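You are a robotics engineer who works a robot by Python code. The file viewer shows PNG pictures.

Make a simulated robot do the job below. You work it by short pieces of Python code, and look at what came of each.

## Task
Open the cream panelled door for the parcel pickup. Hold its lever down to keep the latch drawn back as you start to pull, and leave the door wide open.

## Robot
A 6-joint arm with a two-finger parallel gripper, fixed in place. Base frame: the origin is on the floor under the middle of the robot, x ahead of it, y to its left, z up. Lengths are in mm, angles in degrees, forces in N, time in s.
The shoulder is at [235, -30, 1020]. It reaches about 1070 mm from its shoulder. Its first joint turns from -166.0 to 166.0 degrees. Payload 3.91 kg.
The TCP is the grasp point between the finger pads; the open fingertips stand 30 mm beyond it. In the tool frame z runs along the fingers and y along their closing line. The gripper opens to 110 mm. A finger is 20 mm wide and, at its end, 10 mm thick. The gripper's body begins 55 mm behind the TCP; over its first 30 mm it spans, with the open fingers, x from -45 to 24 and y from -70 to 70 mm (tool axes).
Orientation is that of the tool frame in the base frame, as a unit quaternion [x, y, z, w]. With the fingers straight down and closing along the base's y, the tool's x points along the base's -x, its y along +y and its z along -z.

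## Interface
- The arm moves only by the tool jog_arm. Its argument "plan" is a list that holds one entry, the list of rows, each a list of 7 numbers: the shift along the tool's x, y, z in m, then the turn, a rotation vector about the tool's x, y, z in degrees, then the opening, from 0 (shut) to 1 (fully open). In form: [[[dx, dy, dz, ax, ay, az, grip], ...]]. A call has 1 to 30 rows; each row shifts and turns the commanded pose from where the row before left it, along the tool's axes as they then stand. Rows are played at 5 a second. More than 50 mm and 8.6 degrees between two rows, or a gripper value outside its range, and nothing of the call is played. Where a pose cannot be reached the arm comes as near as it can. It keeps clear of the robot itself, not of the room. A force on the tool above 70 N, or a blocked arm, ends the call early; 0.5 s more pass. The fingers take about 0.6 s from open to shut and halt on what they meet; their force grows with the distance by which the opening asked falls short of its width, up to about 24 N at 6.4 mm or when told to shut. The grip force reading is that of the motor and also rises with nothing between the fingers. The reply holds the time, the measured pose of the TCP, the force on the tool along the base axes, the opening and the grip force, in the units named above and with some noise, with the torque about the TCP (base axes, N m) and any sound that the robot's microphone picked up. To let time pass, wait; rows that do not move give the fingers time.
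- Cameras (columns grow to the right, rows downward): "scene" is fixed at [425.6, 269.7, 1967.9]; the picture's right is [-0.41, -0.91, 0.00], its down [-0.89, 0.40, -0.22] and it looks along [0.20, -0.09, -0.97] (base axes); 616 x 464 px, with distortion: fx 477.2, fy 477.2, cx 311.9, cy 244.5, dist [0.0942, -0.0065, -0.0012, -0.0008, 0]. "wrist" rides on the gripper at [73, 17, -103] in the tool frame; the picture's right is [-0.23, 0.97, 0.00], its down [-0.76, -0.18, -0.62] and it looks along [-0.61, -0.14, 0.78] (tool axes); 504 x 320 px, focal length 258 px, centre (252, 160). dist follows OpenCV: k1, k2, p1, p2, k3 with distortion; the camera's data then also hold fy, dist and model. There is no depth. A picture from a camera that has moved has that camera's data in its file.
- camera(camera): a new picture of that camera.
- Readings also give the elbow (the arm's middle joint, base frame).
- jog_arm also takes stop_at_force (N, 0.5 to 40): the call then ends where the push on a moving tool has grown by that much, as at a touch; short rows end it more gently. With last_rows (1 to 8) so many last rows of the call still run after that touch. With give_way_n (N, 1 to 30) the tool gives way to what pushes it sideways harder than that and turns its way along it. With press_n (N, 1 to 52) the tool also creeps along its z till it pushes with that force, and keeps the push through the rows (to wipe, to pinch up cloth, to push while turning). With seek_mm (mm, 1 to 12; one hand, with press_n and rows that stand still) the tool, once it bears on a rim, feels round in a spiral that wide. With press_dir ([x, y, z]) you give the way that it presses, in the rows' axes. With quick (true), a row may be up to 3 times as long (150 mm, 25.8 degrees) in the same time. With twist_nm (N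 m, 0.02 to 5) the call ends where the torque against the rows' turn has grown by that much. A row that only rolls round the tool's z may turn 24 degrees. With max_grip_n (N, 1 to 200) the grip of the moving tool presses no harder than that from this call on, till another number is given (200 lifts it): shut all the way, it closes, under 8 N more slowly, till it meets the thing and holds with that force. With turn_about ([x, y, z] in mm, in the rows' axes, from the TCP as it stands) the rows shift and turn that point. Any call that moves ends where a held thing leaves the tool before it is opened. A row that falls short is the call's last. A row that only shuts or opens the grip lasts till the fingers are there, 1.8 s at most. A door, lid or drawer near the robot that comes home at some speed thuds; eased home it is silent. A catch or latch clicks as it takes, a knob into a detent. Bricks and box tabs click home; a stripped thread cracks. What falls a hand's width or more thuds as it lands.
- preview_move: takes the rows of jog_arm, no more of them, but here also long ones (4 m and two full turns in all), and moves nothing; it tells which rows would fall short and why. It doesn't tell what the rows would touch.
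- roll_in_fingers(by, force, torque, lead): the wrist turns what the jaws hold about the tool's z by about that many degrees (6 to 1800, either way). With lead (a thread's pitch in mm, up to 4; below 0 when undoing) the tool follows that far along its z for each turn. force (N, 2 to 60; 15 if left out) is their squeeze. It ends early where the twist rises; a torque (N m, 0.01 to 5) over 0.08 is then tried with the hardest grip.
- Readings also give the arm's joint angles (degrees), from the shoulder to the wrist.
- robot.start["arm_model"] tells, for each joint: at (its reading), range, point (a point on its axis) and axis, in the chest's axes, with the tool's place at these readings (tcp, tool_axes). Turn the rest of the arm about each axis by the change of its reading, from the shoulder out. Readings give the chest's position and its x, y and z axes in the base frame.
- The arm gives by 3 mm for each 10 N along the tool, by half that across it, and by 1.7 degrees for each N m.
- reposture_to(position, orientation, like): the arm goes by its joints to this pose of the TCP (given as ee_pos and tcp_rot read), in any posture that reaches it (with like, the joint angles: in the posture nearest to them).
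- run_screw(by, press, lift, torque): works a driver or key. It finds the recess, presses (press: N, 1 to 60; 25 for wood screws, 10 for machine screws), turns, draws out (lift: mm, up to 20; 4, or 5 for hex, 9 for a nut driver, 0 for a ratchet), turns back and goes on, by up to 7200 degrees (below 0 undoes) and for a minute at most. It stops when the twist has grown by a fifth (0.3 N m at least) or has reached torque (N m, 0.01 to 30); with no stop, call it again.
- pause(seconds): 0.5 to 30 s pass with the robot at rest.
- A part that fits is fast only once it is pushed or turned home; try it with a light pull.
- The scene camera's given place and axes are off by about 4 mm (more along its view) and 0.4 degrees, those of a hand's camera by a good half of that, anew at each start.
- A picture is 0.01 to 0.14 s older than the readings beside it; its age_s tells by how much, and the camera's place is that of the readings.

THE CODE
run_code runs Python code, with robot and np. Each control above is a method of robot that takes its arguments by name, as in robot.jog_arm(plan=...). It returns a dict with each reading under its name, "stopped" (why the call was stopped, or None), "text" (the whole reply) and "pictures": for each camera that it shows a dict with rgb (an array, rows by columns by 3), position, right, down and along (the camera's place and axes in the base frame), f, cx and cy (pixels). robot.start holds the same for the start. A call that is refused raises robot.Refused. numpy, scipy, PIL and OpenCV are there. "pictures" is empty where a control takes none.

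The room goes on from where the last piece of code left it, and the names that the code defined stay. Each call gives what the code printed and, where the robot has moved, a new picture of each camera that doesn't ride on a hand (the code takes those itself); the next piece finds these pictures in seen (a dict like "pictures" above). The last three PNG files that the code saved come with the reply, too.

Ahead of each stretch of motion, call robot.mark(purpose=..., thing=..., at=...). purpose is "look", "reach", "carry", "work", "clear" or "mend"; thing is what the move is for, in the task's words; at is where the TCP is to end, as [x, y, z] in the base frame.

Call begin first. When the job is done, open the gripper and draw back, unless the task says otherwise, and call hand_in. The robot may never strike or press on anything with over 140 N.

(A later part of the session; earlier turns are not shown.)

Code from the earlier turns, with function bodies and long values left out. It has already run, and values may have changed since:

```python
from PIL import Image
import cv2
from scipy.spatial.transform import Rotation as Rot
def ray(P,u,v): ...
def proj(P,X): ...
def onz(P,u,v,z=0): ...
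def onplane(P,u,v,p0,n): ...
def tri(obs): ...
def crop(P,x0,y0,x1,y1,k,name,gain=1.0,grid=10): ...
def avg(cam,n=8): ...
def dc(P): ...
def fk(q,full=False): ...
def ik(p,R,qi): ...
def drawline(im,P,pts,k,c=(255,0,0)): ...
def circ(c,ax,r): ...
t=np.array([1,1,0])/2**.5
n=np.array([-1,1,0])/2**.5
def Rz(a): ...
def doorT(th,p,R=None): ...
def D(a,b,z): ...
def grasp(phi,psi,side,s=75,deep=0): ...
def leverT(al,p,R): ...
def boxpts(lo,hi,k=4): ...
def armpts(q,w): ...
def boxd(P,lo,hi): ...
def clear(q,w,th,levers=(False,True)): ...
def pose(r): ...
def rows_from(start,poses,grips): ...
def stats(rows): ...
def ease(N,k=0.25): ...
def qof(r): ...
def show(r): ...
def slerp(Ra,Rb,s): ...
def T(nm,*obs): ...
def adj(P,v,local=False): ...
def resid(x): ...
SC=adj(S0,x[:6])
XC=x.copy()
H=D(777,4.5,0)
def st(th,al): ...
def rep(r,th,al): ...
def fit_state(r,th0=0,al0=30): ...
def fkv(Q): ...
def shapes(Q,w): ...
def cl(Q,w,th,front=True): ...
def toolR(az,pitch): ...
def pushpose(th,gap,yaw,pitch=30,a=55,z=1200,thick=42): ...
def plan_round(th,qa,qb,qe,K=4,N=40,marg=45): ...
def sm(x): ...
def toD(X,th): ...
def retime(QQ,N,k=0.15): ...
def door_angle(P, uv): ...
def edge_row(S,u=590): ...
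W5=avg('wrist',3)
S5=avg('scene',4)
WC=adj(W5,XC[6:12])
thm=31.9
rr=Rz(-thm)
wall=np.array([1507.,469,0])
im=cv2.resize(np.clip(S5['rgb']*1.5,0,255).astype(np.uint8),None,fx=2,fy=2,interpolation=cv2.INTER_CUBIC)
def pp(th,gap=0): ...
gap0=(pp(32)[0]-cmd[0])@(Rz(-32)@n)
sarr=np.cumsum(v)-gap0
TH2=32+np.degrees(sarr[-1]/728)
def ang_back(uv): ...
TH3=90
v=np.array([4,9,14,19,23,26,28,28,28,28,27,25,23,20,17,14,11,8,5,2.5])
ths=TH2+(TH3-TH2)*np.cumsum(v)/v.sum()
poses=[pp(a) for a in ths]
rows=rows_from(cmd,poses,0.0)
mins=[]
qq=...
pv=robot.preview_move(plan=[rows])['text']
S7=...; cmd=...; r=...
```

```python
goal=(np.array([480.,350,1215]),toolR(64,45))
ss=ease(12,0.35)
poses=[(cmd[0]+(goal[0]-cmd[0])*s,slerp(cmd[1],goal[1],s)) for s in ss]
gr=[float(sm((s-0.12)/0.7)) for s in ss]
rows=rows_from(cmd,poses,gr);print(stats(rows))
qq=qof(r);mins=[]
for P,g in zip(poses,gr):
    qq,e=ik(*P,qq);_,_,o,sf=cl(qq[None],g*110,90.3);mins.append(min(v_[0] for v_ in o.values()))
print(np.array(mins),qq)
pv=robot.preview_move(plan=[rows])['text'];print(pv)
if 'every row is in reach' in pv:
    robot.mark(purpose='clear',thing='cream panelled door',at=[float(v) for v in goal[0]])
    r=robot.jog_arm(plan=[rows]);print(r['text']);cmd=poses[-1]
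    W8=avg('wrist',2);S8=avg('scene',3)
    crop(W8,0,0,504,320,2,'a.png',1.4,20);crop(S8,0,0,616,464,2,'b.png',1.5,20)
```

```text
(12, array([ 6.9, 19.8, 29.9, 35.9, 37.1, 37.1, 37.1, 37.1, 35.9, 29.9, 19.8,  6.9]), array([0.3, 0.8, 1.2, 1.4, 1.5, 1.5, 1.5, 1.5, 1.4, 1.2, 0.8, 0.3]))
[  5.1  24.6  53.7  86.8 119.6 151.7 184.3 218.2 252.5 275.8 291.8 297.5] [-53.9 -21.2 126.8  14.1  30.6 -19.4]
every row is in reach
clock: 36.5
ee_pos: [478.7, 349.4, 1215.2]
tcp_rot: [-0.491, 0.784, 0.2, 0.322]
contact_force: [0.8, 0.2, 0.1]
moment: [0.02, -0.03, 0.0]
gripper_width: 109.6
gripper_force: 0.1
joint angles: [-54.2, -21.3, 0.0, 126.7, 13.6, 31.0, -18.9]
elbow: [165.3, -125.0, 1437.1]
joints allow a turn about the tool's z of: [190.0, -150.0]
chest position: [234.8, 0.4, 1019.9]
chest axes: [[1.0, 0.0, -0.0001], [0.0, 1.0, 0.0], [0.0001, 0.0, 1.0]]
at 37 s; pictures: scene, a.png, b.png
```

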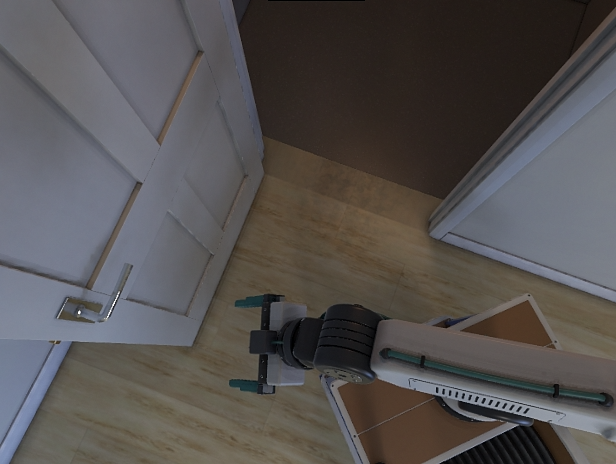

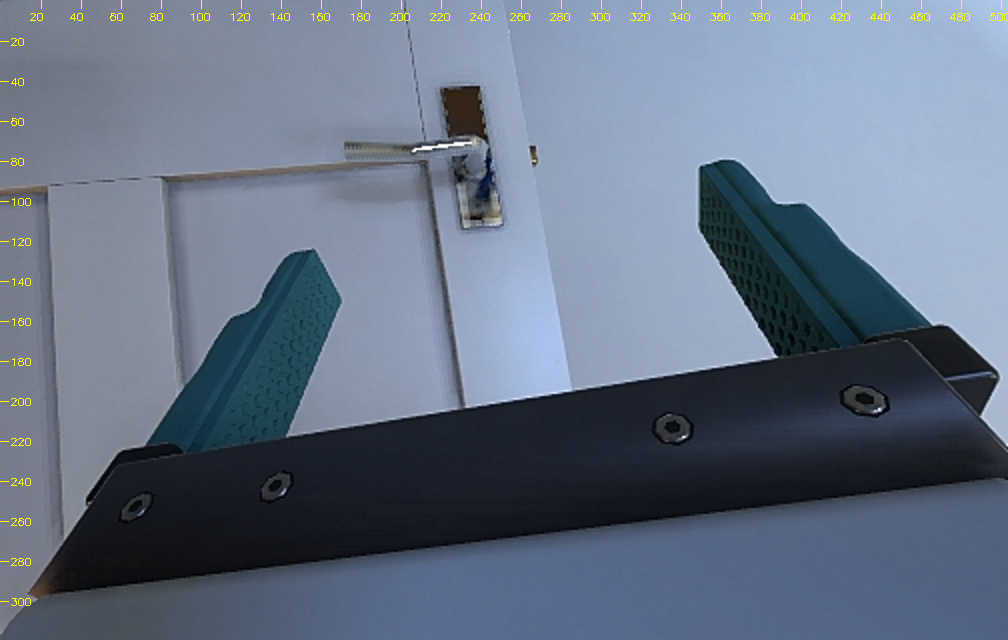

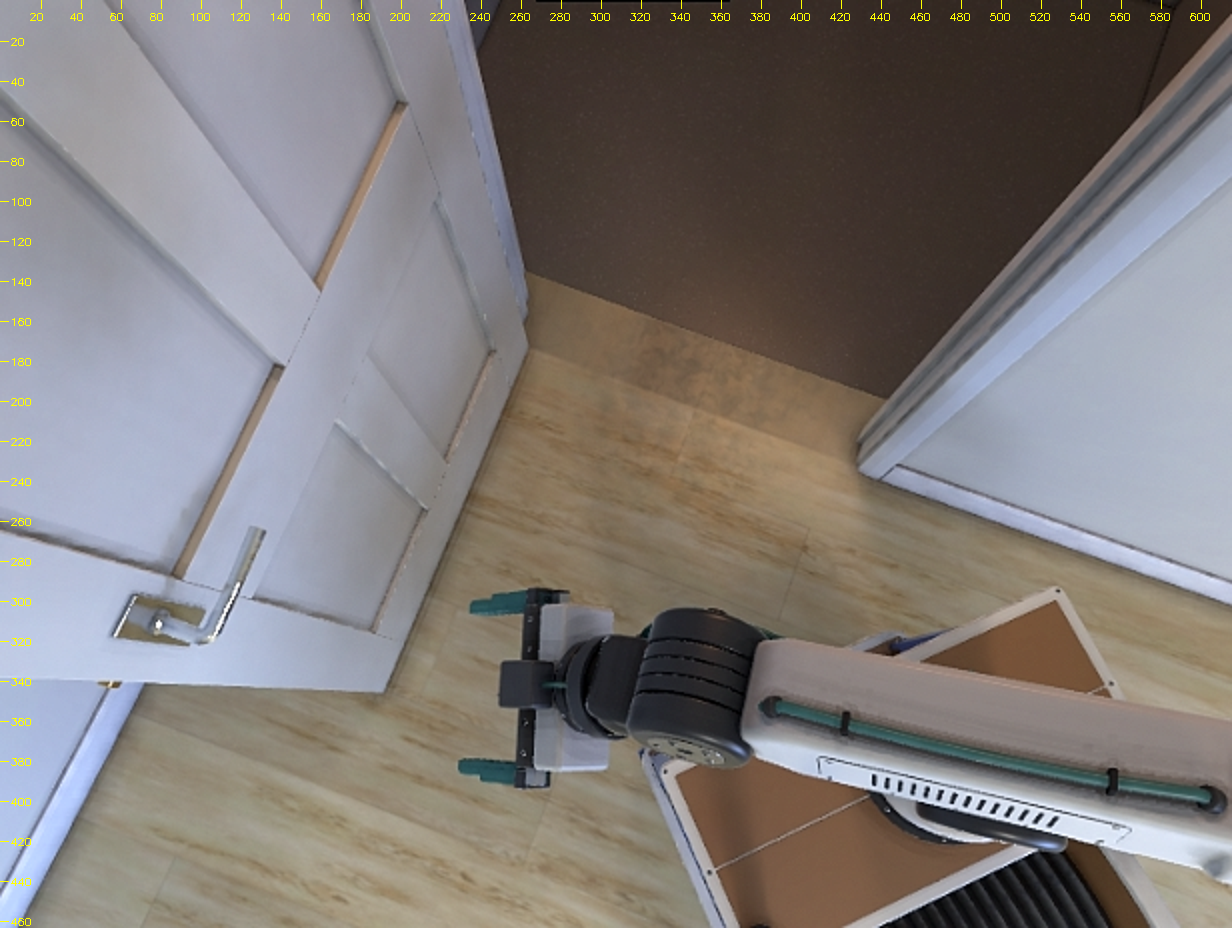

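```python
print('angle',ang_back((191.5,345)))
S9=avg('scene',3)
def reg(S): return cv2.cvtColor(S['rgb'][20:230,60:250],cv2.COLOR_RGB2GRAY).astype(np.float32)
print('shift since the push ended, px',cv2.phaseCorrelate(reg(S7),reg(S9)))
```

```text
angle (np.float64(89.71526500388006), np.float64(781.4439166502808))
shift since the push ended, px ((-0.02044304440266842, -0.005436030270900005), 0.9413600642877964)
at 37 s; pictures: none, as the robot has not moved
```

Request:
hand_in()

```text
Handed in.
```

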